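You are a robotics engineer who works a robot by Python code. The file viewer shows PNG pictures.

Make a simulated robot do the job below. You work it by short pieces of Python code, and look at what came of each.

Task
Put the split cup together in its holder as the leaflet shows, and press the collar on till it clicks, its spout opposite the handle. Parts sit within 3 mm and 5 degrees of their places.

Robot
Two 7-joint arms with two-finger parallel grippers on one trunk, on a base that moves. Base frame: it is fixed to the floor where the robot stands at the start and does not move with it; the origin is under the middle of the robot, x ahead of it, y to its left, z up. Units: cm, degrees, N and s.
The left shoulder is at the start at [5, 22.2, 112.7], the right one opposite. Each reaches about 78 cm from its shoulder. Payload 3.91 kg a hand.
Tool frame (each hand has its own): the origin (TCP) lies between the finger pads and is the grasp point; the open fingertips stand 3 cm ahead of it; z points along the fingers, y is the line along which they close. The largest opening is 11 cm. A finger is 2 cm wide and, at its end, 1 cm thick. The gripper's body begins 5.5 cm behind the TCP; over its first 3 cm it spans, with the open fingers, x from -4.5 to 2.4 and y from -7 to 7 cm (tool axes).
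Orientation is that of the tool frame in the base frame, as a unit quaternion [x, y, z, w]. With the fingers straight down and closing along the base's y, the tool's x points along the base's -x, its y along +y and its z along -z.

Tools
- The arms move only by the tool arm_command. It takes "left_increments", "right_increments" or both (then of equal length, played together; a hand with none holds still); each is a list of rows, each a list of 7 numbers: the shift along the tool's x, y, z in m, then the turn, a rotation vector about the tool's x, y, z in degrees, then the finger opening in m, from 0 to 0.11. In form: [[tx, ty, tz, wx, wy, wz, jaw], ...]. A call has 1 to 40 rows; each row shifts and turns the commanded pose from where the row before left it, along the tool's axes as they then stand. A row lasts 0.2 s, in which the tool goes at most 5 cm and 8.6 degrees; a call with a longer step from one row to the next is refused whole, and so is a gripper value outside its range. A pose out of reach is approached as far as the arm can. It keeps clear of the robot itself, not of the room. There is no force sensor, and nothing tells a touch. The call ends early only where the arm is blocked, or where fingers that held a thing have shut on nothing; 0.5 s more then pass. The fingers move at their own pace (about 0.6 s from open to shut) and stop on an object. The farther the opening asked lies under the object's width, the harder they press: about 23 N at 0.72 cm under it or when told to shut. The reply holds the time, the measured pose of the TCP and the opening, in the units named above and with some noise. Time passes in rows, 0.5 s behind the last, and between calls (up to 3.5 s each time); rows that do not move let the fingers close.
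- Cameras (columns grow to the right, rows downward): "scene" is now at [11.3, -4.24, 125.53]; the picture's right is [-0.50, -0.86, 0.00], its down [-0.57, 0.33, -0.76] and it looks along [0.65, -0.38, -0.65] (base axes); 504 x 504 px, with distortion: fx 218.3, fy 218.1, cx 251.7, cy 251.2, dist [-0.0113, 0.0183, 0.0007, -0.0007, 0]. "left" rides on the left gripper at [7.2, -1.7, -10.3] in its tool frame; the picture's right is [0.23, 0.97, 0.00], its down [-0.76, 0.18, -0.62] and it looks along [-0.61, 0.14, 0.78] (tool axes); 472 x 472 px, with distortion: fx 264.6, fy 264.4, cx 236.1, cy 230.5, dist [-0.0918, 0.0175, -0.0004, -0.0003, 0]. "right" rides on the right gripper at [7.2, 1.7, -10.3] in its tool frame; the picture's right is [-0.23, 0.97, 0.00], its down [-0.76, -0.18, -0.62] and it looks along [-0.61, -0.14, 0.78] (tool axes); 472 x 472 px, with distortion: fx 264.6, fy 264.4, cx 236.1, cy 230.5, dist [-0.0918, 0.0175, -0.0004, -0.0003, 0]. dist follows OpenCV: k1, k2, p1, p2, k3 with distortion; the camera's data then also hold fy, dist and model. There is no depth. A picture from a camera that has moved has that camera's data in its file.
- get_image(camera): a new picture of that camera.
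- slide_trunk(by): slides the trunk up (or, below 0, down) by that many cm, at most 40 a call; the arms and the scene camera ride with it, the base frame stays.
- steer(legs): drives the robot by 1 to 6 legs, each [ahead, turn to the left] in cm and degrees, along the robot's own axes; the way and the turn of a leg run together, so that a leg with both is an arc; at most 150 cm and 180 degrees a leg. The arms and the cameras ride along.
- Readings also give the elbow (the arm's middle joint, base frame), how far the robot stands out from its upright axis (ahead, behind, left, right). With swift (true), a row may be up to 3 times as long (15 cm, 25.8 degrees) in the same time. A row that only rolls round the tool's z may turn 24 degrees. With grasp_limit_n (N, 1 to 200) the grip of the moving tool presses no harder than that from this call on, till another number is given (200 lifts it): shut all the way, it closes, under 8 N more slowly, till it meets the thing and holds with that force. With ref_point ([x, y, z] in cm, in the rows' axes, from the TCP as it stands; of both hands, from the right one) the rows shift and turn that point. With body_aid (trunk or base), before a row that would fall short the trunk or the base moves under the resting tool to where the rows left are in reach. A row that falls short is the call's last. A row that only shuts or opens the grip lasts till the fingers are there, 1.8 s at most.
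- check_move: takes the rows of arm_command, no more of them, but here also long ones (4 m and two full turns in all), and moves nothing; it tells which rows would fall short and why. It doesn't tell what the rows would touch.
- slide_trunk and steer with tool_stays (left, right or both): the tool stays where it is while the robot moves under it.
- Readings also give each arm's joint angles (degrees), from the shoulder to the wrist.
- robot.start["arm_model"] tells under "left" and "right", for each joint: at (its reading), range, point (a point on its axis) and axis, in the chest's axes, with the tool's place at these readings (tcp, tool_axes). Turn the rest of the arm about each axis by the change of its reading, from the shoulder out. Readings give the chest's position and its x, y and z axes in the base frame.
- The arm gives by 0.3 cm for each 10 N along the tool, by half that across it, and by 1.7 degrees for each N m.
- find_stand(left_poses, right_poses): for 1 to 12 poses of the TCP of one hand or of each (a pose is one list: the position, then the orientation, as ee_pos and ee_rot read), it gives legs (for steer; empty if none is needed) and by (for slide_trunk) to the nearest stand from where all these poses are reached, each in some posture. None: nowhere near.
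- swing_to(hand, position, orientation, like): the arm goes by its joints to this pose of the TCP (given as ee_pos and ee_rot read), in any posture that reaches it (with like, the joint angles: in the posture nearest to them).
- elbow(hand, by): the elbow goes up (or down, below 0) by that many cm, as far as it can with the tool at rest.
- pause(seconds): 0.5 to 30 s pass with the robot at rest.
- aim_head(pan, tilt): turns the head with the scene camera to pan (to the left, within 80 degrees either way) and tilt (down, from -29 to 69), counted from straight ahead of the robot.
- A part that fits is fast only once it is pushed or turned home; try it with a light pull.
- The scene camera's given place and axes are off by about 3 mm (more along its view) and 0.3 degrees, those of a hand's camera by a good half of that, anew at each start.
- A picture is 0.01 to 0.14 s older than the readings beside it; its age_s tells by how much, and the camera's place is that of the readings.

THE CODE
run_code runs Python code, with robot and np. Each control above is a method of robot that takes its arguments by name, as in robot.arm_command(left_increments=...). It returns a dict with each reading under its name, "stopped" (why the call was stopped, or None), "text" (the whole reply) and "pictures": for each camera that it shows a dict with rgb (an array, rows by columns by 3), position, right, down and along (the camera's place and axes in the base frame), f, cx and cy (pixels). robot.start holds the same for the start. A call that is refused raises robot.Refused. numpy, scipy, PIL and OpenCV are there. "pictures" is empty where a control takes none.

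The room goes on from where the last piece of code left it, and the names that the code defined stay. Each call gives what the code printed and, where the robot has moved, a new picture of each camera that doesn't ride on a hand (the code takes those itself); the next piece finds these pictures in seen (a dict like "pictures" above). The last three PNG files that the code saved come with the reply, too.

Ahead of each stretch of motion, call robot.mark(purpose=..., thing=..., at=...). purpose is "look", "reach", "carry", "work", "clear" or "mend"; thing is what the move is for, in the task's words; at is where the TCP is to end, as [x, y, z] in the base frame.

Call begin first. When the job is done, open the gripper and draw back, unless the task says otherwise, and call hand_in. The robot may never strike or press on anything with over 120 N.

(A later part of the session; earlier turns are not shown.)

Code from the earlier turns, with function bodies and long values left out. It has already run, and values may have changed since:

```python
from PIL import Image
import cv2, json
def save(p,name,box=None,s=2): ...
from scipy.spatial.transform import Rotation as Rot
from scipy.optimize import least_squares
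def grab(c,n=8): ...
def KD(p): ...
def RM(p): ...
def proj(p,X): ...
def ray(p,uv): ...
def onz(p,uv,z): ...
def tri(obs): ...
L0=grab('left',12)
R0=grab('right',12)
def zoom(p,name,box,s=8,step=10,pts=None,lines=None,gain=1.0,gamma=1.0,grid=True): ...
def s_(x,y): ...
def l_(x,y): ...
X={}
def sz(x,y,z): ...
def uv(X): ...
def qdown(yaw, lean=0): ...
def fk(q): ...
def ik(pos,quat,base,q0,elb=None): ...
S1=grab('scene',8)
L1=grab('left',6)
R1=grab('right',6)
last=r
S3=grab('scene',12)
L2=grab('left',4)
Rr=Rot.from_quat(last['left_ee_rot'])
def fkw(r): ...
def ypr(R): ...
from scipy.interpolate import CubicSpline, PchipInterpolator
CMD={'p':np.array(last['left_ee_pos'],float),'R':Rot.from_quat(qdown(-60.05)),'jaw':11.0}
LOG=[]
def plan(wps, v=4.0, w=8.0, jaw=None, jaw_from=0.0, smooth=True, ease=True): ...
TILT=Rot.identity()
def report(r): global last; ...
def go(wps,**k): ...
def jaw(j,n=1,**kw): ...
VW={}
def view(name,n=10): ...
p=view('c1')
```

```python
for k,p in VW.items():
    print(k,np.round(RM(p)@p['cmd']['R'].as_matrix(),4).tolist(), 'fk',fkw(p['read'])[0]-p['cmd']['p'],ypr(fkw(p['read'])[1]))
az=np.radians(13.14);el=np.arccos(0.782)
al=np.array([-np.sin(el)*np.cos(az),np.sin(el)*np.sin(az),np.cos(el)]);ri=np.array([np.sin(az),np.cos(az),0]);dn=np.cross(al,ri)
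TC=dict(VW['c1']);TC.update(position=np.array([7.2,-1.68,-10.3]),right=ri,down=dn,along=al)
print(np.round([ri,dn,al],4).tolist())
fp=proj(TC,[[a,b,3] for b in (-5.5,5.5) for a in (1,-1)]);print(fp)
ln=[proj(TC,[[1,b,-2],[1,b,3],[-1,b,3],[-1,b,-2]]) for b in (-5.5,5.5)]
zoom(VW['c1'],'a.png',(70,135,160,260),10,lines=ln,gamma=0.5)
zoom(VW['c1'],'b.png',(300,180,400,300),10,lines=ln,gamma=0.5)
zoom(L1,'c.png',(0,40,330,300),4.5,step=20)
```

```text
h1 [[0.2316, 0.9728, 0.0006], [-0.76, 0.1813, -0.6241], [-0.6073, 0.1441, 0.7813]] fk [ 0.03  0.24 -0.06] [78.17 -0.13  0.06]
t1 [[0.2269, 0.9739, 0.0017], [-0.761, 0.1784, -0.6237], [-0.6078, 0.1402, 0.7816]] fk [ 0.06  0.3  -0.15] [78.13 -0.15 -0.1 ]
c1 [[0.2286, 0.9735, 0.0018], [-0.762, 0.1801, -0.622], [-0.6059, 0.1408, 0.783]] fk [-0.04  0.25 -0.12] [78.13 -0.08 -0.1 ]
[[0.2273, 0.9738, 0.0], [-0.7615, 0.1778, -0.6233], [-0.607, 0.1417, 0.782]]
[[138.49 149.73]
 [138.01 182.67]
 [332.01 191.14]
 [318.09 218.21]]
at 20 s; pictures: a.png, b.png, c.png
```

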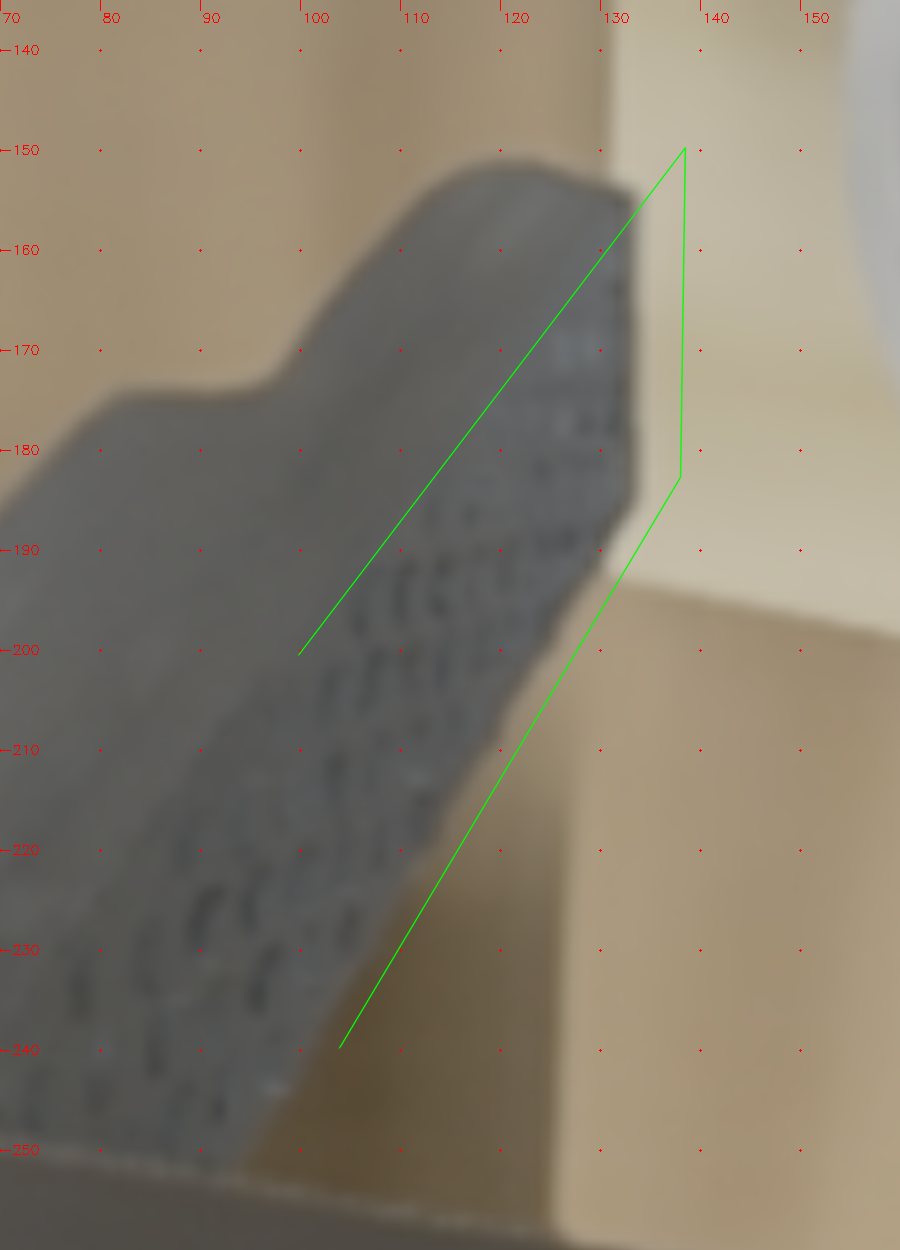

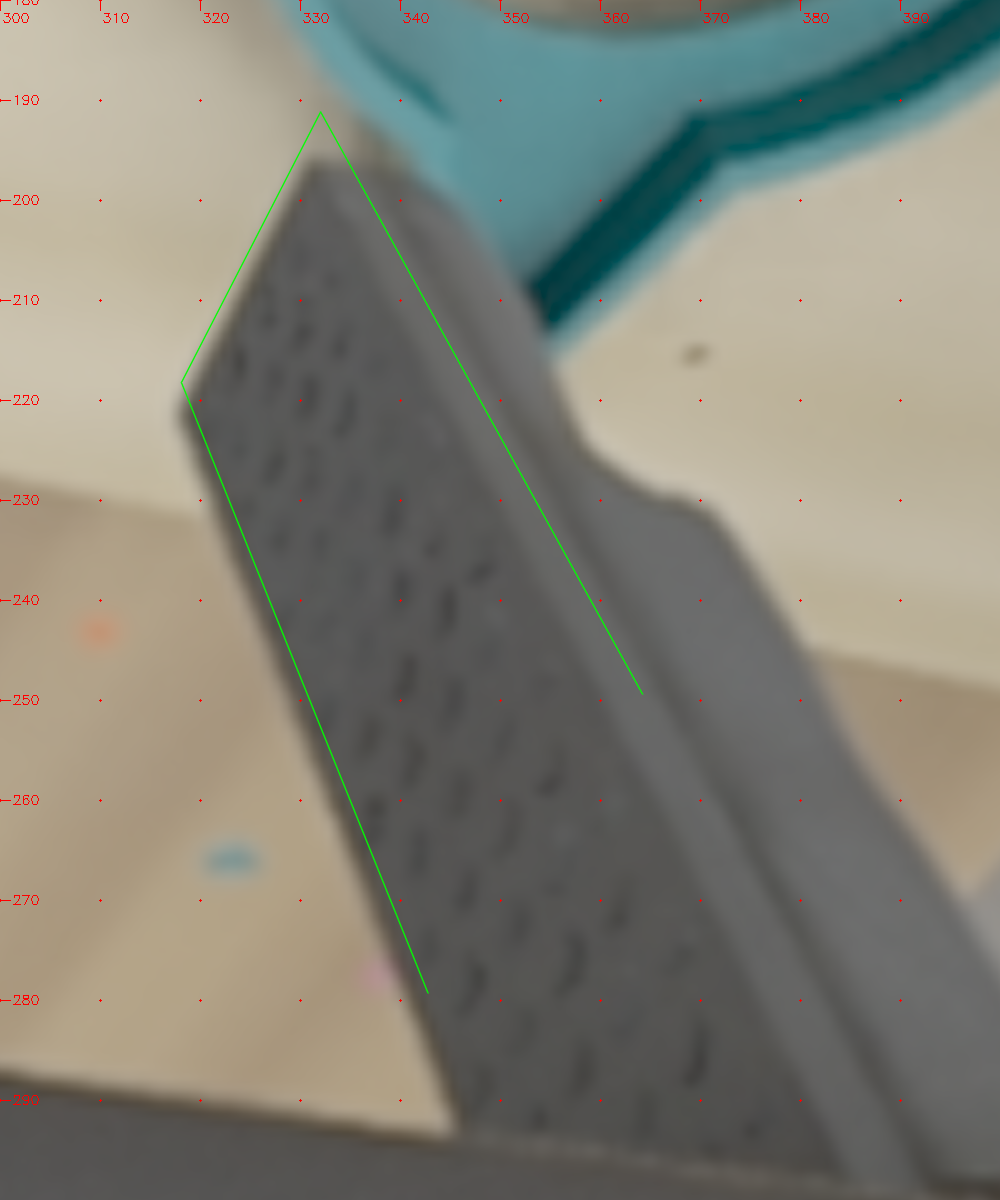

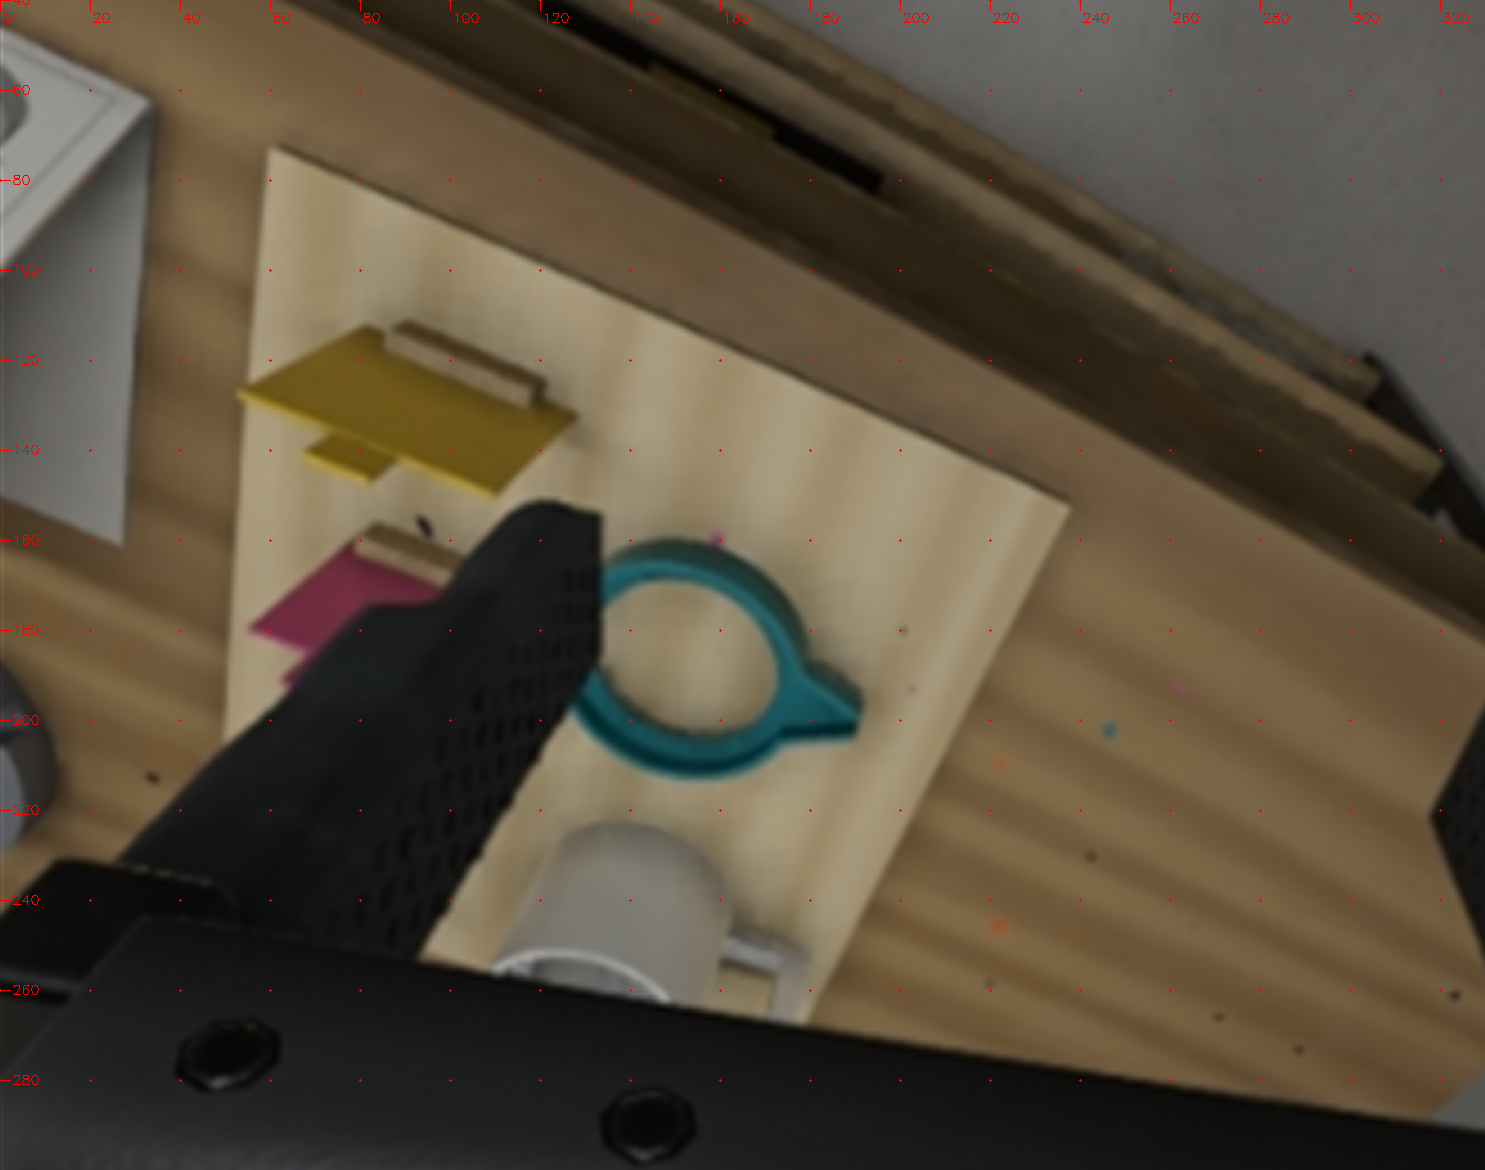

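```python
RC0=np.array([ri,dn,al]);PC0=np.array([7.2,-1.68,-10.3])
L0['read']={k:v for k,v in robot.start.items() if k not in('pictures','arm_model')}
L1['read']={'left_ee_pos':[39.66,-7.28,119.41],'left_ee_rot':[-0.001,1.0,-0.001,0.001],'left_joint angles':[110.6,-1.4,-79.5,73.7,-72.4,104.6,-100.6],'chest position':[0.09,0.01,119.64],'chest axes':np.eye(3).tolist()}
VW['L0']=L0;VW['L1']=L1
def prior(p):
    r=p['read'];a,Ra=fkw(r)
    Rc=RM(p).T@RC0
    R=Rot.from_matrix([Ra,Rc,Rot.from_quat(r['left_ee_rot']).as_matrix()]).mean()
    ps=np.array([a,r['left_ee_pos'],p['position']-Rc@PC0])
    return ps.mean(0),R
OBS={}
def add(v,d,s=3,o=(0,0)):
    for k,q in d.items(): OBS.setdefault(k,{})[v]=np.array(q,float)/s+o
add('h1',dict(spY=(546,394),spK=(634,391),trayBR=(534,442),trayFR=(1133,591),leafback=(879,430),spT=(423,675),spY2=(843,685)))
add('t1',dict(spY=(529,22),spK=(663,16),trayBR=(509,105),trayFR=(1363,377),trayBL=(454,737),leafback=(1028,91),spY2=(947,520),spO=(827,828),spG=(946,779),Y1topR=(1347,525),Y1topL=(1216,697),Y1tabR=(1327,627),Y1tabL=(1293,672),P1topR=(1130,485),Y2topL=(821,607)))
add('c1',dict(spT=(227,169),trayBL=(391,577),trayFL=(1209,747),spY2=(1173,171),spO=(711,756),spK2=(625,761),spK3=(822,810),spO2=(929,729),spC=(970,798),spG=(1108,646),Y2topL=(1050,157)))
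add('L1',dict(trayFR=(271,147),trayFL=(1072,506),leafback=(124,547),spK=(152,777),spG=(904,630),spO2=(1000,764),spC=(1109,731),spK3=(1091,856),spO=(998,926),spK2=(990,984),Y1topR=(237,394),Y1topL=(497,494),Y1tabR=(304,456),Y1tabL=(370,482),P1topR=(247,629)),4.5,(0,40))
add('L0',dict(trayFR=(170,102),trayFL=(1193,544),spG=(984,693),spO2=(1104,849),spC=(1239,810),spK3=(1216,955),spO=(1103,1034),Y1topR=(113,428),Y1topL=(450,555),Y1tabR=(194,513),Y1tabL=(281,545),P1topR=(150,714)),5,(0,60))
FING=[((1,-1),11.0,(133.7,154.2)),((-1,-1),11.0,(133.7,185.3)),((1,1),11.0,(331,195.7)),((-1,1),11.0,(317.6,221.3))]
K_,D_=KD(L0)
def pj(Xc):
    x=Xc[...,0]/Xc[...,2];y=Xc[...,1]/Xc[...,2];r2=x*x+y*y;k=1+D_[0]*r2+D_[1]*r2*r2
    return np.stack([K_[0,0]*(x*k+2*D_[2]*x*y+D_[3]*(r2+2*x*x))+K_[0,2],K_[1,1]*(y*k+D_[2]*(r2+2*y*y)+2*D_[3]*x*y)+K_[1,2]],-1)
HE=np.zeros(6);PT={};POSE={}
def heye(he): return PC0+he[:3],RC0@Rot.from_rotvec(he[3:],degrees=True).as_matrix().T
def cam(v,pose=None):
    p=dict(VW[v]);t,R=pose or POSE.get(v) or prior(p);pc,Rc=heye(HE)
    M=Rc@R.as_matrix().T;p.update(position=t+R.apply(pc),right=M[0],down=M[1],along=M[2]);return p
def tcam(v): return cam(v,(np.zeros(3),Rot.identity()))
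PLANES={'table':['spY','spK','spT','spO','spK2','spK3','spO2','spC'],'tray':['trayBR','trayFR','trayBL','trayFL','spY2','spG']}
def BA(usef=True,verbose=True):
    global HE,FA
    names=[k for k in OBS if len(OBS[k])>1];vs=sorted({v for k in names for v in OBS[k]})
    pr={v:prior(VW[v]) for v in vs}
    X0=np.array([tri([(VW[v],u) for v,u in OBS[k].items()])[0] for k in names])
    idx={v:[i for i,k in enumerate(names) if v in OBS[k]] for v in vs};ob={v:np.array([OBS[names[i]][v] for i in idx[v]]) for v in vs}
    def un(x): return x[:6],x[6:8],x[8:8+6*len(vs)].reshape(-1,6),x[8+6*len(vs):].reshape(-1,3)
    def f(x,det=False):
        he,fa,dv,Xs=un(x);pc,Rc=heye(he);e=[he[:3]/0.2,he[3:]/0.2,(fa-[1,3])/[0.1,0.15]];dd={}
        for i,v in enumerate(vs):
            t=pr[v][0]+dv[i,:3];R=(Rot.from_rotvec(dv[i,3:],degrees=True)*pr[v][1]).as_matrix()
            dd[v]=pj(((Xs[idx[v]]-t)@R-pc)@Rc.T)-ob[v]
            e+=[dv[i,:3]/0.06,dv[i,3:]/0.08,dd[v].ravel()/0.35]
        if usef:
            dd['f']=np.array([pj(Rc@(np.array([s[0]*fa[0],s[1]*g/2,fa[1]])-pc))-u for s,g,u in FING]);e.append(dd['f'].ravel()/0.5)
        for ks in PLANES.values():
            z=np.array([Xs[names.index(k),2] for k in ks if k in names]);e.append((z-z.mean())/0.03)
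        return dd if det else np.concatenate(e)
    s=least_squares(f,np.r_[np.zeros(6),1,3,np.zeros(6*len(vs)),X0.ravel()],loss='soft_l1',f_scale=2)
    he,fa,dv,Xs=un(s.x);sd=np.sqrt(np.diag(np.linalg.inv(s.jac.T@s.jac)))
    HE=he;FA=fa;print('HE',he,'sd',sd[:6],'finger',fa,'cost',round(s.cost,1))
    dd=f(s.x,True)
    for i,v in enumerate(vs):
        POSE[v]=(pr[v][0]+dv[i,:3],Rot.from_rotvec(dv[i,3:],degrees=True)*pr[v][1])
        if verbose: print(v,dv[i],'rms',np.sqrt((dd[v]**2).mean()).round(2),'max',np.abs(dd[v]).max().round(2), ('vs cmd',POSE[v][0]-VW[v]['cmd']['p'],ypr(POSE[v][1])) if 'cmd' in VW[v] else '')
    if usef and verbose: print(dd['f'].ravel())
    PT.update(dict(zip(names,Xs)))
BA(False);BA(True)
for k,v in PT.items(): print(k,v)
```

```text
HE [ 0.11  0.08  0.   -0.04  0.01 -0.06] sd [0.13 0.11 0.2  0.08 0.11 0.13] finger [1. 3.] cost 326.6
L0 [ 0.04  0.03 -0.01  0.02 -0.02  0.04] rms 0.12 max 0.3 
L1 [-0.04 -0.02 -0.02 -0.01  0.08  0.02] rms 0.17 max 0.4 
c1 [ 0.01  0.01 -0.02  0.01  0.01 -0.  ] rms 0.14 max 0.46 ('vs cmd', array([-0.03,  0.21, -0.18]), array([78.09,  0.01, -0.09]))
h1 [ 0.02  0.04  0.02  0.03 -0.02  0.  ] rms 0.25 max 0.58 ('vs cmd', array([ 0.08,  0.22, -0.08]), array([78.17, -0.13, -0.02]))
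t1 [-0.04 -0.07  0.04  0.01 -0.01 -0.05] rms 9.22 max 50.2 ('vs cmd', array([ 0.07,  0.23, -0.09]), array([78.01, -0.09, -0.13]))
HE [ 0.05  0.12  0.24 -0.04  0.03 -0.02] sd [0.03 0.03 0.14 0.08 0.11 0.08] finger [0.94 2.87] cost 328.0
L0 [ 0.03  0.03 -0.01  0.02 -0.01  0.04] rms 0.12 max 0.31 
L1 [-0.04 -0.02 -0.02 -0.01  0.08  0.01] rms 0.17 max 0.4 
c1 [ 0.02  0.   -0.02  0.01  0.01  0.  ] rms 0.14 max 0.45 ('vs cmd', array([-0.03,  0.2 , -0.18]), array([78.09,  0.01, -0.09]))
h1 [ 0.02  0.05  0.02  0.04 -0.02  0.  ] rms 0.25 max 0.59 ('vs cmd', array([ 0.08,  0.24, -0.08]), array([78.17, -0.14, -0.02]))
t1 [-0.03 -0.07  0.04  0.01 -0.02 -0.05] rms 9.22 max 50.2 ('vs cmd', array([ 0.07,  0.23, -0.09]), array([78.01, -0.09, -0.13]))
[ 0.13 -0.08  0.02  0.07 -0.13  0.01  0.    0.01]
spY [ 79.55 -46.23  81.98]
spK [ 74.77 -46.45  81.98]
trayBR [ 80.35 -43.7   82.79]
trayFR [ 43.56 -35.24  82.8 ]
leafback [ 61.36 -44.67  82.22]
spT [ 90.04 -26.8   81.97]
spY2 [ 61.26 -27.4   82.82]
trayBL [ 87.48 -12.71  82.8 ]
spO [74.44 -2.58 81.97]
spG [ 57.75 -10.04  82.81]
Y1topR [ 49.07 -32.23  91.87]
Y1topL [ 50.84 -23.91  91.86]
Y1tabR [ 49.71 -29.07  94.04]
Y1tabL [ 50.12 -27.    94.11]
P1topR [ 58.04 -33.37  91.8 ]
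Y2topL [ 68.45 -27.92  91.77]
trayFL [50.59 -4.26 82.79]
spK2 [78.68 -2.13 81.98]
spK3 [68.73  1.12 81.97]
spO2 [64.29 -4.5  81.97]
spC [61.24  0.12 81.98]
at 20 s; pictures: none, as the robot has not moved
```

```python
OBS['spO2']['t1']=OBS['spO'].pop('t1');BA(True)
from scipy.ndimage import map_coordinates, gaussian_filter1d
def rect(p,c,yaw,z,half=(7,7),s=80,name=None,gamma=1.0,gain=1.0,lines=None,step=1):
    # top view; image right = direction yaw (a), image up = yaw+90 (b)
    a=np.array([np.cos(np.radians(yaw)),np.sin(np.radians(yaw)),0]);b=np.array([-a[1],a[0],0])
    A,B=np.meshgrid(np.arange(-half[0]*s,half[0]*s)/s,-np.arange(-half[1]*s,half[1]*s)/s)
    Xw=np.array([c[0],c[1],z])+A[...,None]*a+B[...,None]*b
    q=pj((Xw-p['position'])@RM(p).T).astype(np.float32)
    raw=cv2.remap(p['f32'],q[...,0],q[...,1],cv2.INTER_CUBIC)
    im=np.ascontiguousarray((255*(np.clip(raw*gain,0,255)/255)**gamma).astype(np.uint8))
    for i in range(-int(half[0]),int(half[0])+1,step):
        cv2.putText(im,str(i),(int((i+half[0])*s)-4,14),0,0.45,(255,0,0),1)
        for j in range(-int(half[1]),int(half[1])+1,step):
            cv2.circle(im,(int((i+half[0])*s),int((half[1]-j)*s)),1,(255,0,0),-1)
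    for j in range(-int(half[1]),int(half[1])+1,step): cv2.putText(im,str(j),(2,int((half[1]-j)*s)+4),0,0.45,(255,0,0),1)
    for l in lines or []:
        l=np.array(l,float);qq=(np.c_[(l[:,0]+half[0])*s,(half[1]-l[:,1])*s]*16).round().astype(np.int32);cv2.polylines(im,[qq],False,(0,255,0),1,cv2.LINE_AA,4)
    if name: Image.fromarray(im).save(name)
    return raw
def circ(c,r,z,a0=0,a1=360,n=60):
    t=np.radians(np.linspace(a0,a1,n));return np.c_[c[0]+r*np.cos(t),c[1]+r*np.sin(t),np.full(n,z)]
def edges(p,Xs,w=3,sign=0,ch=None,thr=4):
    q=proj(p,Xs);t=np.gradient(q,axis=0);t/=np.linalg.norm(t,axis=1,keepdims=True);n=np.c_[t[:,1],-t[:,0]]
    s=np.arange(-w-1,w+1.01,0.1);S=q[:,None]+n[:,None]*s[None,:,None]
    im=p['f32'] if ch is None else (p['f32']@np.array(ch,float))[...,None]
    pr=np.stack([map_coordinates(im[...,c],[S[...,1],S[...,0]],order=3,mode='nearest') for c in range(im.shape[2])],-1)
    g=gaussian_filter1d(pr,4,axis=1,order=1)*10
    g=np.linalg.norm(g,axis=2) if sign==0 else sign*g.mean(2)
    g=g[:,10:-10];s=s[10:-10];i=g.argmax(1)
    ok=(i>0)&(i<len(s)-1)&(g.max(1)>thr)&(q.min(1)>2)&(q.max(1)<p['f32'].shape[0]-3)
    return q+n*s[i][:,None],n,ok
def fit(model,x0,its=(4,2.5,1.5),prior_=None):
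    # model(x)-> list of (cam, points, kwargs)
    x=np.array(x0,float)
    for w in its:
        E=[edges(p,Xs,w=w,**kw) for p,Xs,kw in model(x)]
        def f(x,det=False):
            e=[(((proj(p,Xs)-q)*n).sum(1))[ok] for (p,Xs,kw),(q,n,ok) in zip(model(x),E)]
            if det: return e
            return np.concatenate(e+([prior_(x)] if prior_ else []))
        x=least_squares(f,x,loss='cauchy',f_scale=0.4).x
    print('fit',np.round(x,3).tolist(),'n,med,mad',[(len(e),round(float(np.median(e)),2),round(float(np.median(np.abs(e))),2)) for e in f(x,True) if len(e)])
    return x
c1,t1,h1=cam('c1'),cam('t1'),cam('h1')
print(onz(c1,[[154.5,148],[293.5,150],[222,82.5],[226,215]],92.3))
BL=dict(ch=[-1,0,1],thr=2)
m=lambda x:[(c1,circ(x,x[2],x[3]),BL),(t1,circ(x,x[2],x[3]),{})]
xc=fit(m,[75.3,-21.1,4.75,92.3],its=(6,3,2,1.5))
zoom(c1,'a.png',(130,40,330,250),6,step=20,lines=[proj(c1,circ(xc,xc[2],xc[3])),proj(c1,circ(xc,xc[2],82.8))])
zoom(t1,'b.png',(150,160,350,290),7,step=20,lines=[proj(t1,circ(xc,xc[2],xc[3])),proj(t1,circ(xc,xc[2],82.8))])
rect(c1,xc,78,xc[3],half=(9,6),s=85,name='c.png');
```

```text
HE [ 0.05  0.12  0.24 -0.05  0.05 -0.02] sd [0.03 0.03 0.14 0.08 0.11 0.08] finger [0.94 2.88] cost 16.4
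L0 [ 0.03  0.03  0.01  0.02 -0.04  0.03] rms 0.11 max 0.3 
L1 [-0.04 -0.03 -0.   -0.    0.06  0.  ] rms 0.17 max 0.41 
c1 [ 0.03 -0.   -0.02  0.01  0.   -0.03] rms 0.08 max 0.19 ('vs cmd', array([-0.01,  0.2 , -0.18]), array([78.07,  0.01, -0.1 ]))
h1 [ 0.02  0.05  0.01  0.04 -0.02  0.01] rms 0.25 max 0.61 ('vs cmd', array([ 0.07,  0.24, -0.08]), array([78.17, -0.14, -0.03]))
t1 [-0.04 -0.05 -0.   -0.04  0.   -0.01] rms 0.17 max 0.37 ('vs cmd', array([ 0.07,  0.25, -0.13]), array([78.05, -0.03, -0.12]))
[ 0.13 -0.07  0.02  0.08 -0.11 -0.01  0.03 -0.01]
[[ 80.7  -21.88  92.3 ]
 [ 71.1  -21.92  92.3 ]
 [ 76.   -26.05  92.3 ]
 [ 75.77 -16.32  92.3 ]]
fit [75.914, -21.173, 4.883, 92.273] n,med,mad [(58, -0.02, 0.12), (59, 0.11, 0.19)]
at 20 s; pictures: a.png, b.png, c.png
```

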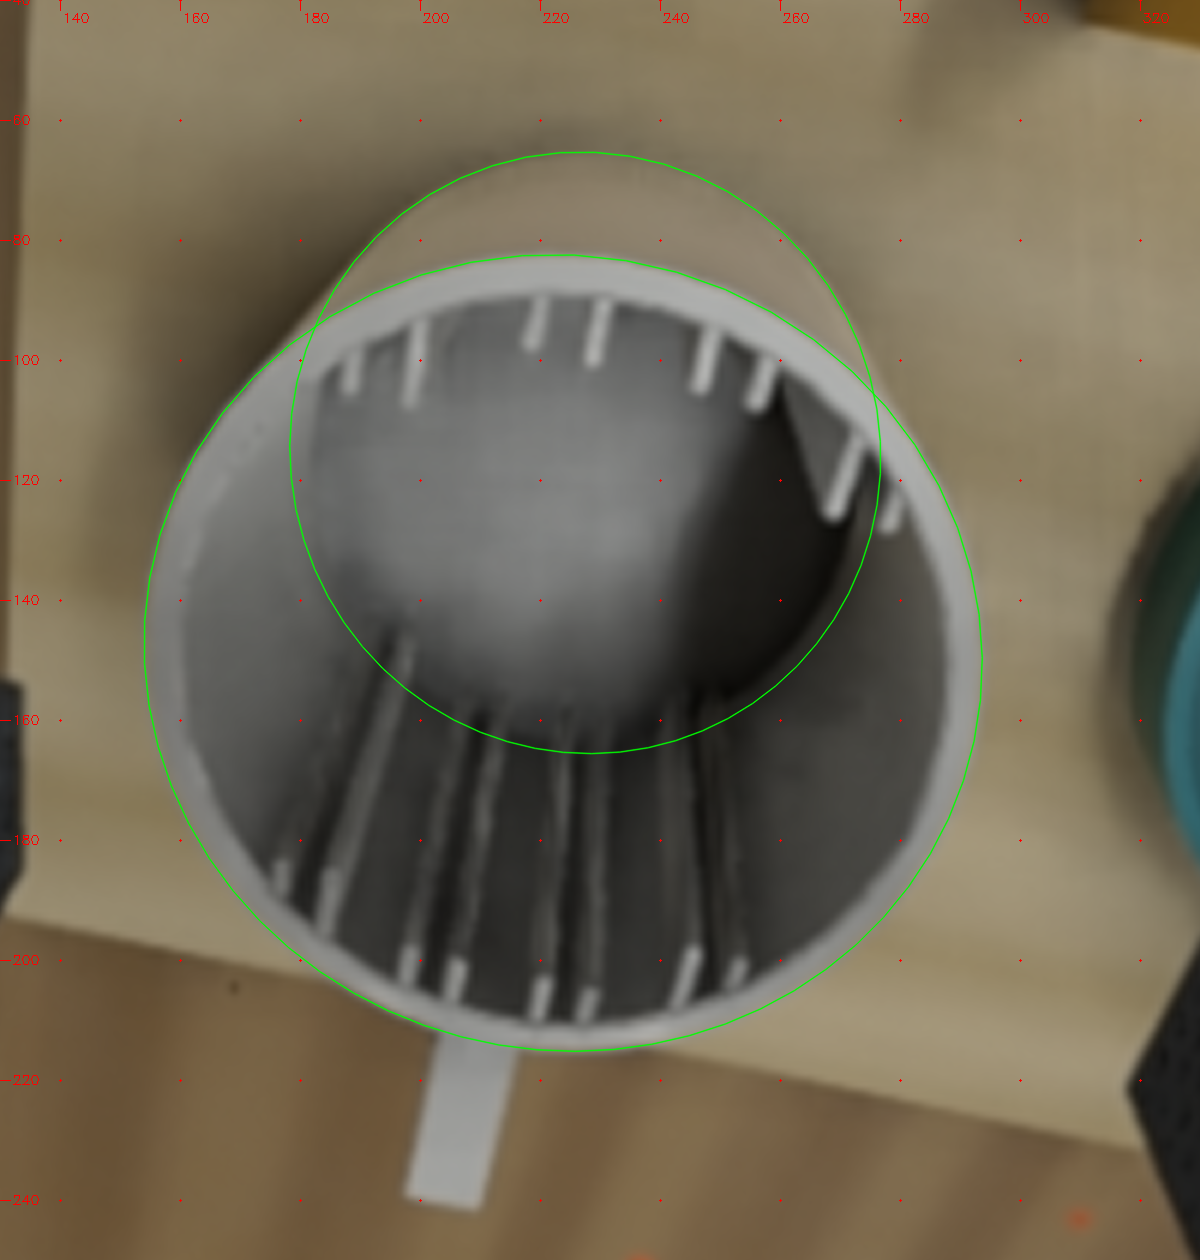

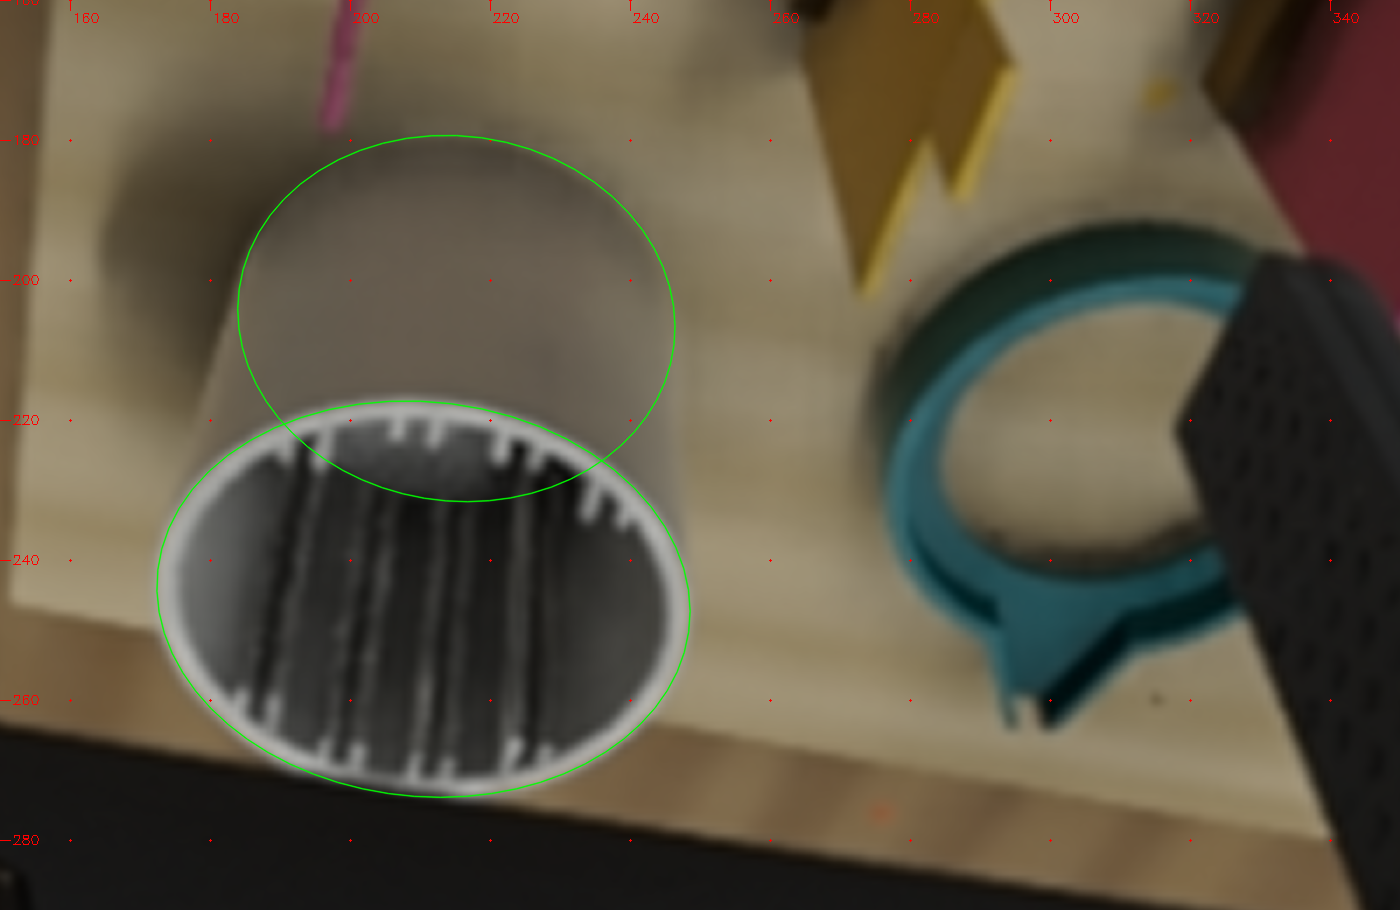

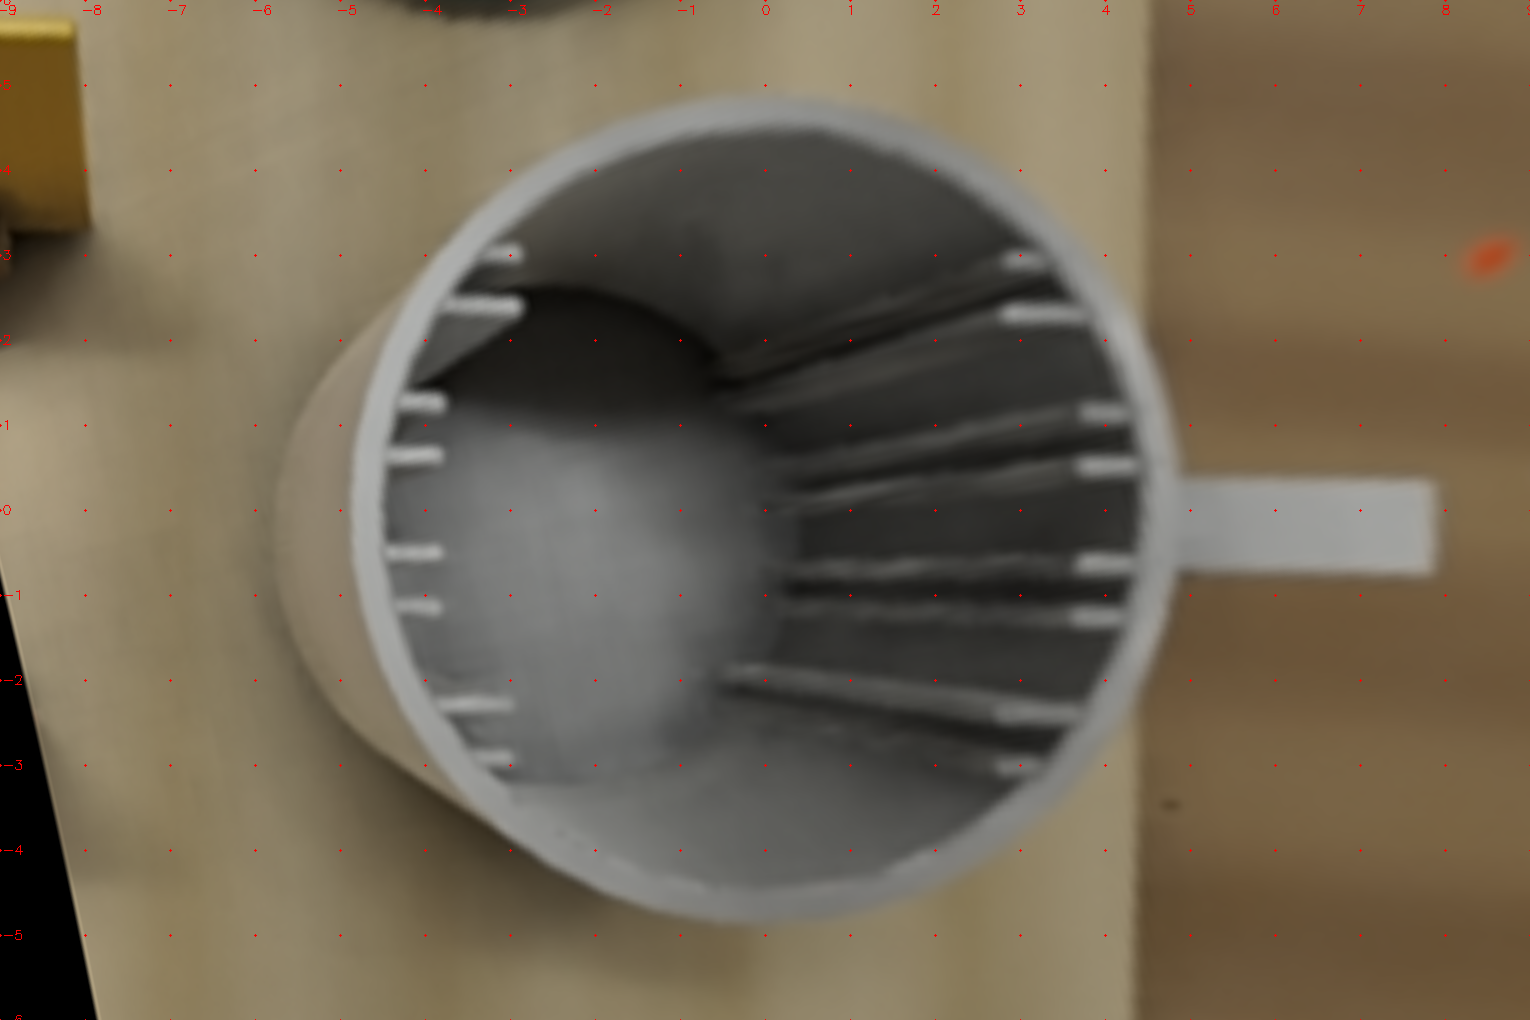

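```python
l1=cam('L1');l0=cam('L0')
print(onz(h1,[[155,30],[281,35],[220,105],[180,35],[257,35]],84.4))
m=lambda x:[(h1,circ(x,x[2],x[4],-40,200),BL),(h1,circ(x,x[3],x[4],-40,200),dict(sign=-1,thr=2)),(l1,circ(x,x[2],x[4],50,120,20),dict(thr=2))]
xh=fit(m,[73.5,-58.6,8.1,5.0,84.4],its=(8,4,2,1.5))
zoom(h1,'a.png',(140,0,300,120),8,step=20,lines=[proj(h1,circ(xh,xh[2],xh[4])),proj(h1,circ(xh,xh[3],xh[4])),proj(h1,circ(xh,xh[2],81.97))],gamma=0.7)
rect(h1,xh,108,xh[4],half=(9,7),s=80,name='b.png',gain=2);
zoom(l1,'c.png',(0,175,50,240),16,step=10,lines=[proj(l1,circ(xh,xh[2],xh[4])),proj(l1,circ(xh,xh[2],81.97))],gamma=0.7)
```

```text
[[ 81.39 -60.1   84.4 ]
 [ 65.37 -59.81  84.4 ]
 [ 73.22 -50.94  84.4 ]
 [ 78.24 -59.54  84.4 ]
 [ 68.43 -59.7   84.4 ]]
fit [73.36, -59.016, 7.949, 4.922, 85.058] n,med,mad [(54, 0.0, 0.1), (57, -0.0, 0.1), (13, -0.08, 0.18)]
at 20 s; pictures: a.png, b.png, c.png
```

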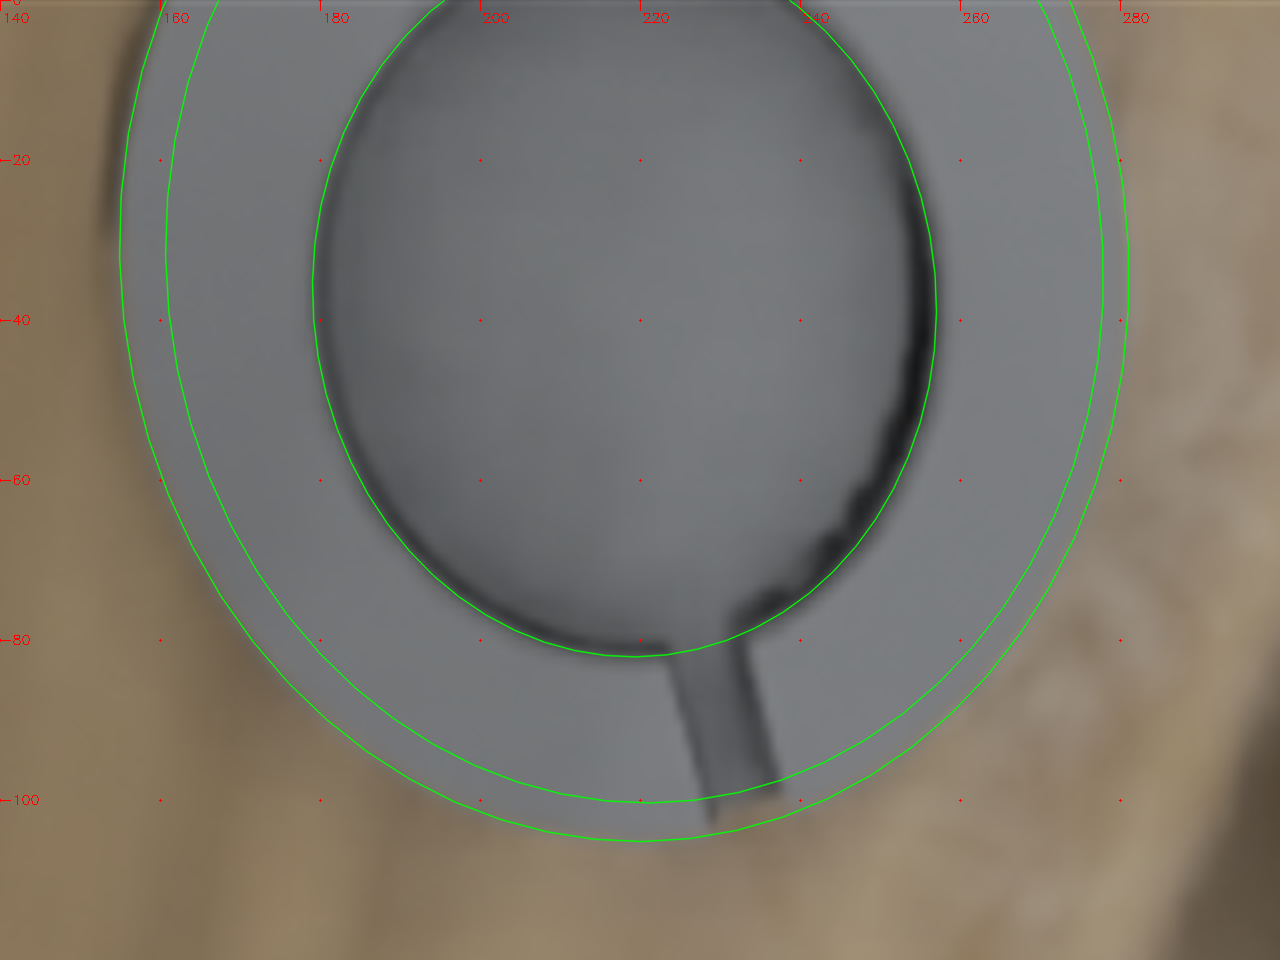

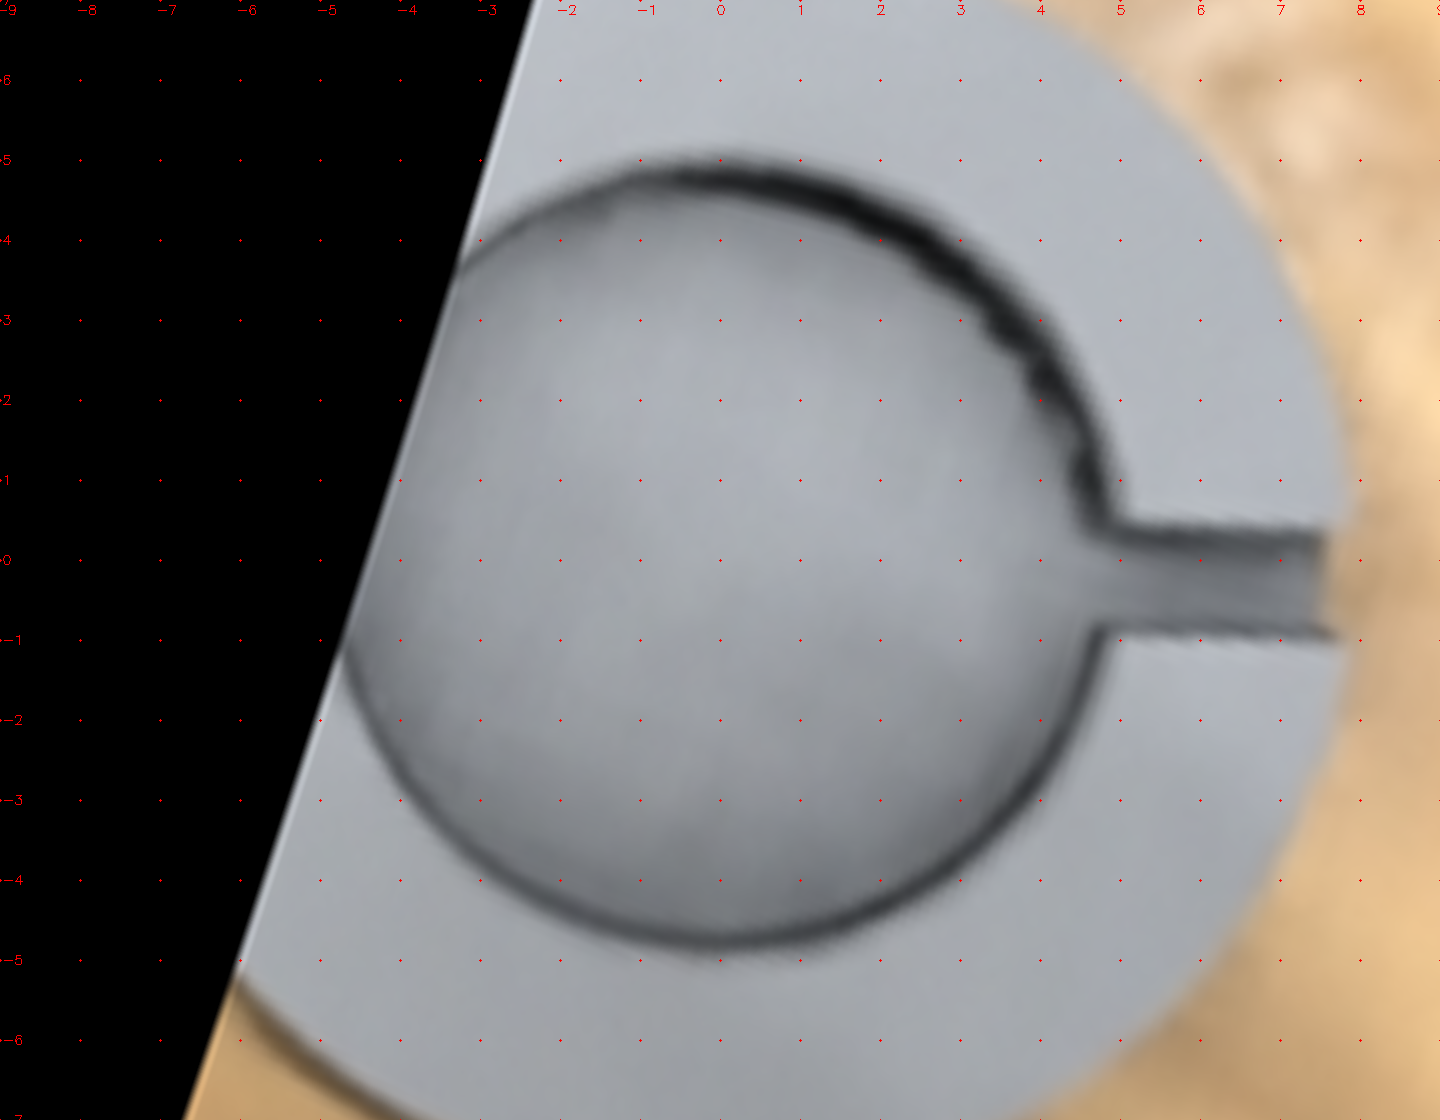

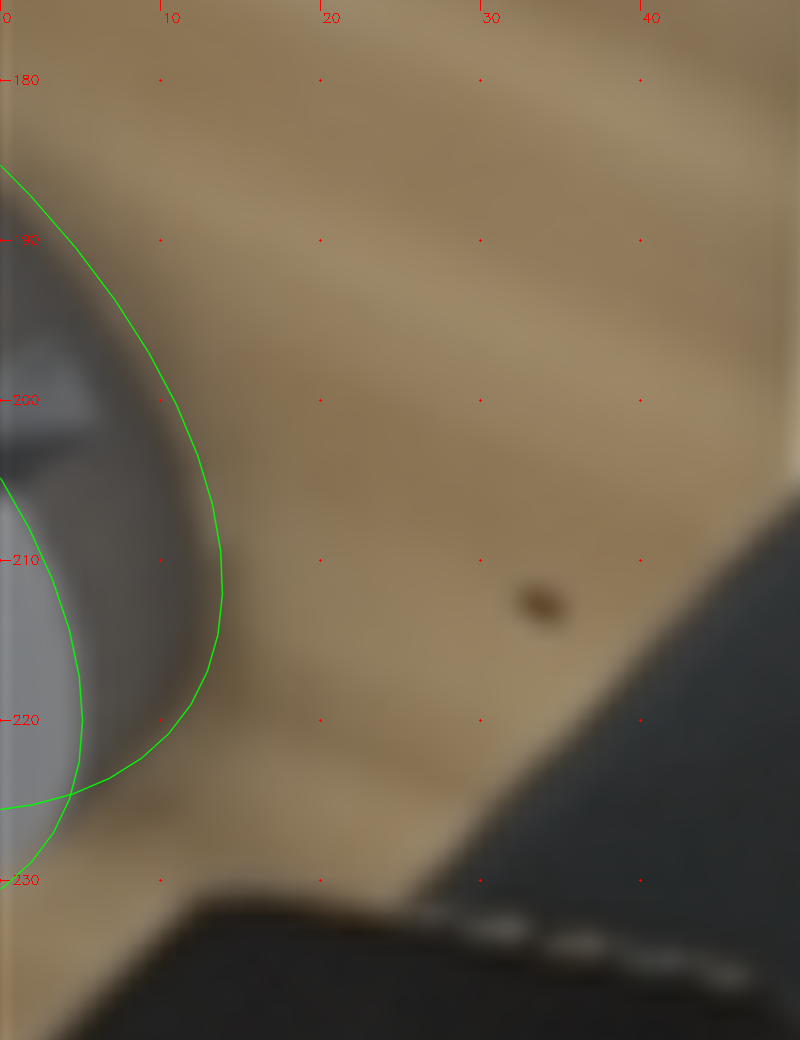

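```python
CMD['p']=CMD['p']+[0.03,0.22,-0.15]
CMD['R']=Rot.from_euler('ZYX',[78.09,-0.04,-0.08],degrees=True)*Rot.from_quat([0,1,0,0])
robot.mark(purpose='reach',thing='cup',at=[75.91,-21.17,90.0])
go([[75.91,-21.17,96.5,77.1],[75.91,-21.17,90.0,77.1]],v=2.5)
p=view('c2')
jaw(8.9)
p=view('c3');zoom(VW['c2'],'a.png',(0,0,472,330),3,step=50);zoom(p,'b.png',(0,0,472,330),3,step=50)
```

```text
t 21.7 stopped None | cmd [ 75.91 -21.17  90.  ] [77.1  0.   0. ] | meas [ 75.91 -21.29  90.13] [77.34 -0.05  0.25] gap 11.0 
   elbow [ 50.85  -2.05 116.81] q [113.6, 101.2, -129.3, 56.7, -84.9, 74.4, -86.3] chest [3.15, -39.88, 119.59]
c2 cam in cmd tool [  7.37  -1.81 -10.27] in meas tool [  7.25  -1.71 -10.15]
t 22.2 stopped None | cmd [ 75.91 -21.17  90.  ] [77.1  0.   0. ] | meas [ 75.91 -21.29  90.12] [77.34 -0.05  0.25] gap 9.78 
   elbow [ 50.85  -2.05 116.81] q [113.6, 101.3, -129.2, 56.7, -84.9, 74.4, -86.3] chest [3.16, -39.88, 119.59]
c3 cam in cmd tool [  7.36  -1.8  -10.25] in meas tool [  7.24  -1.7  -10.14]
at 22 s; pictures: scene, a.png, b.png
```

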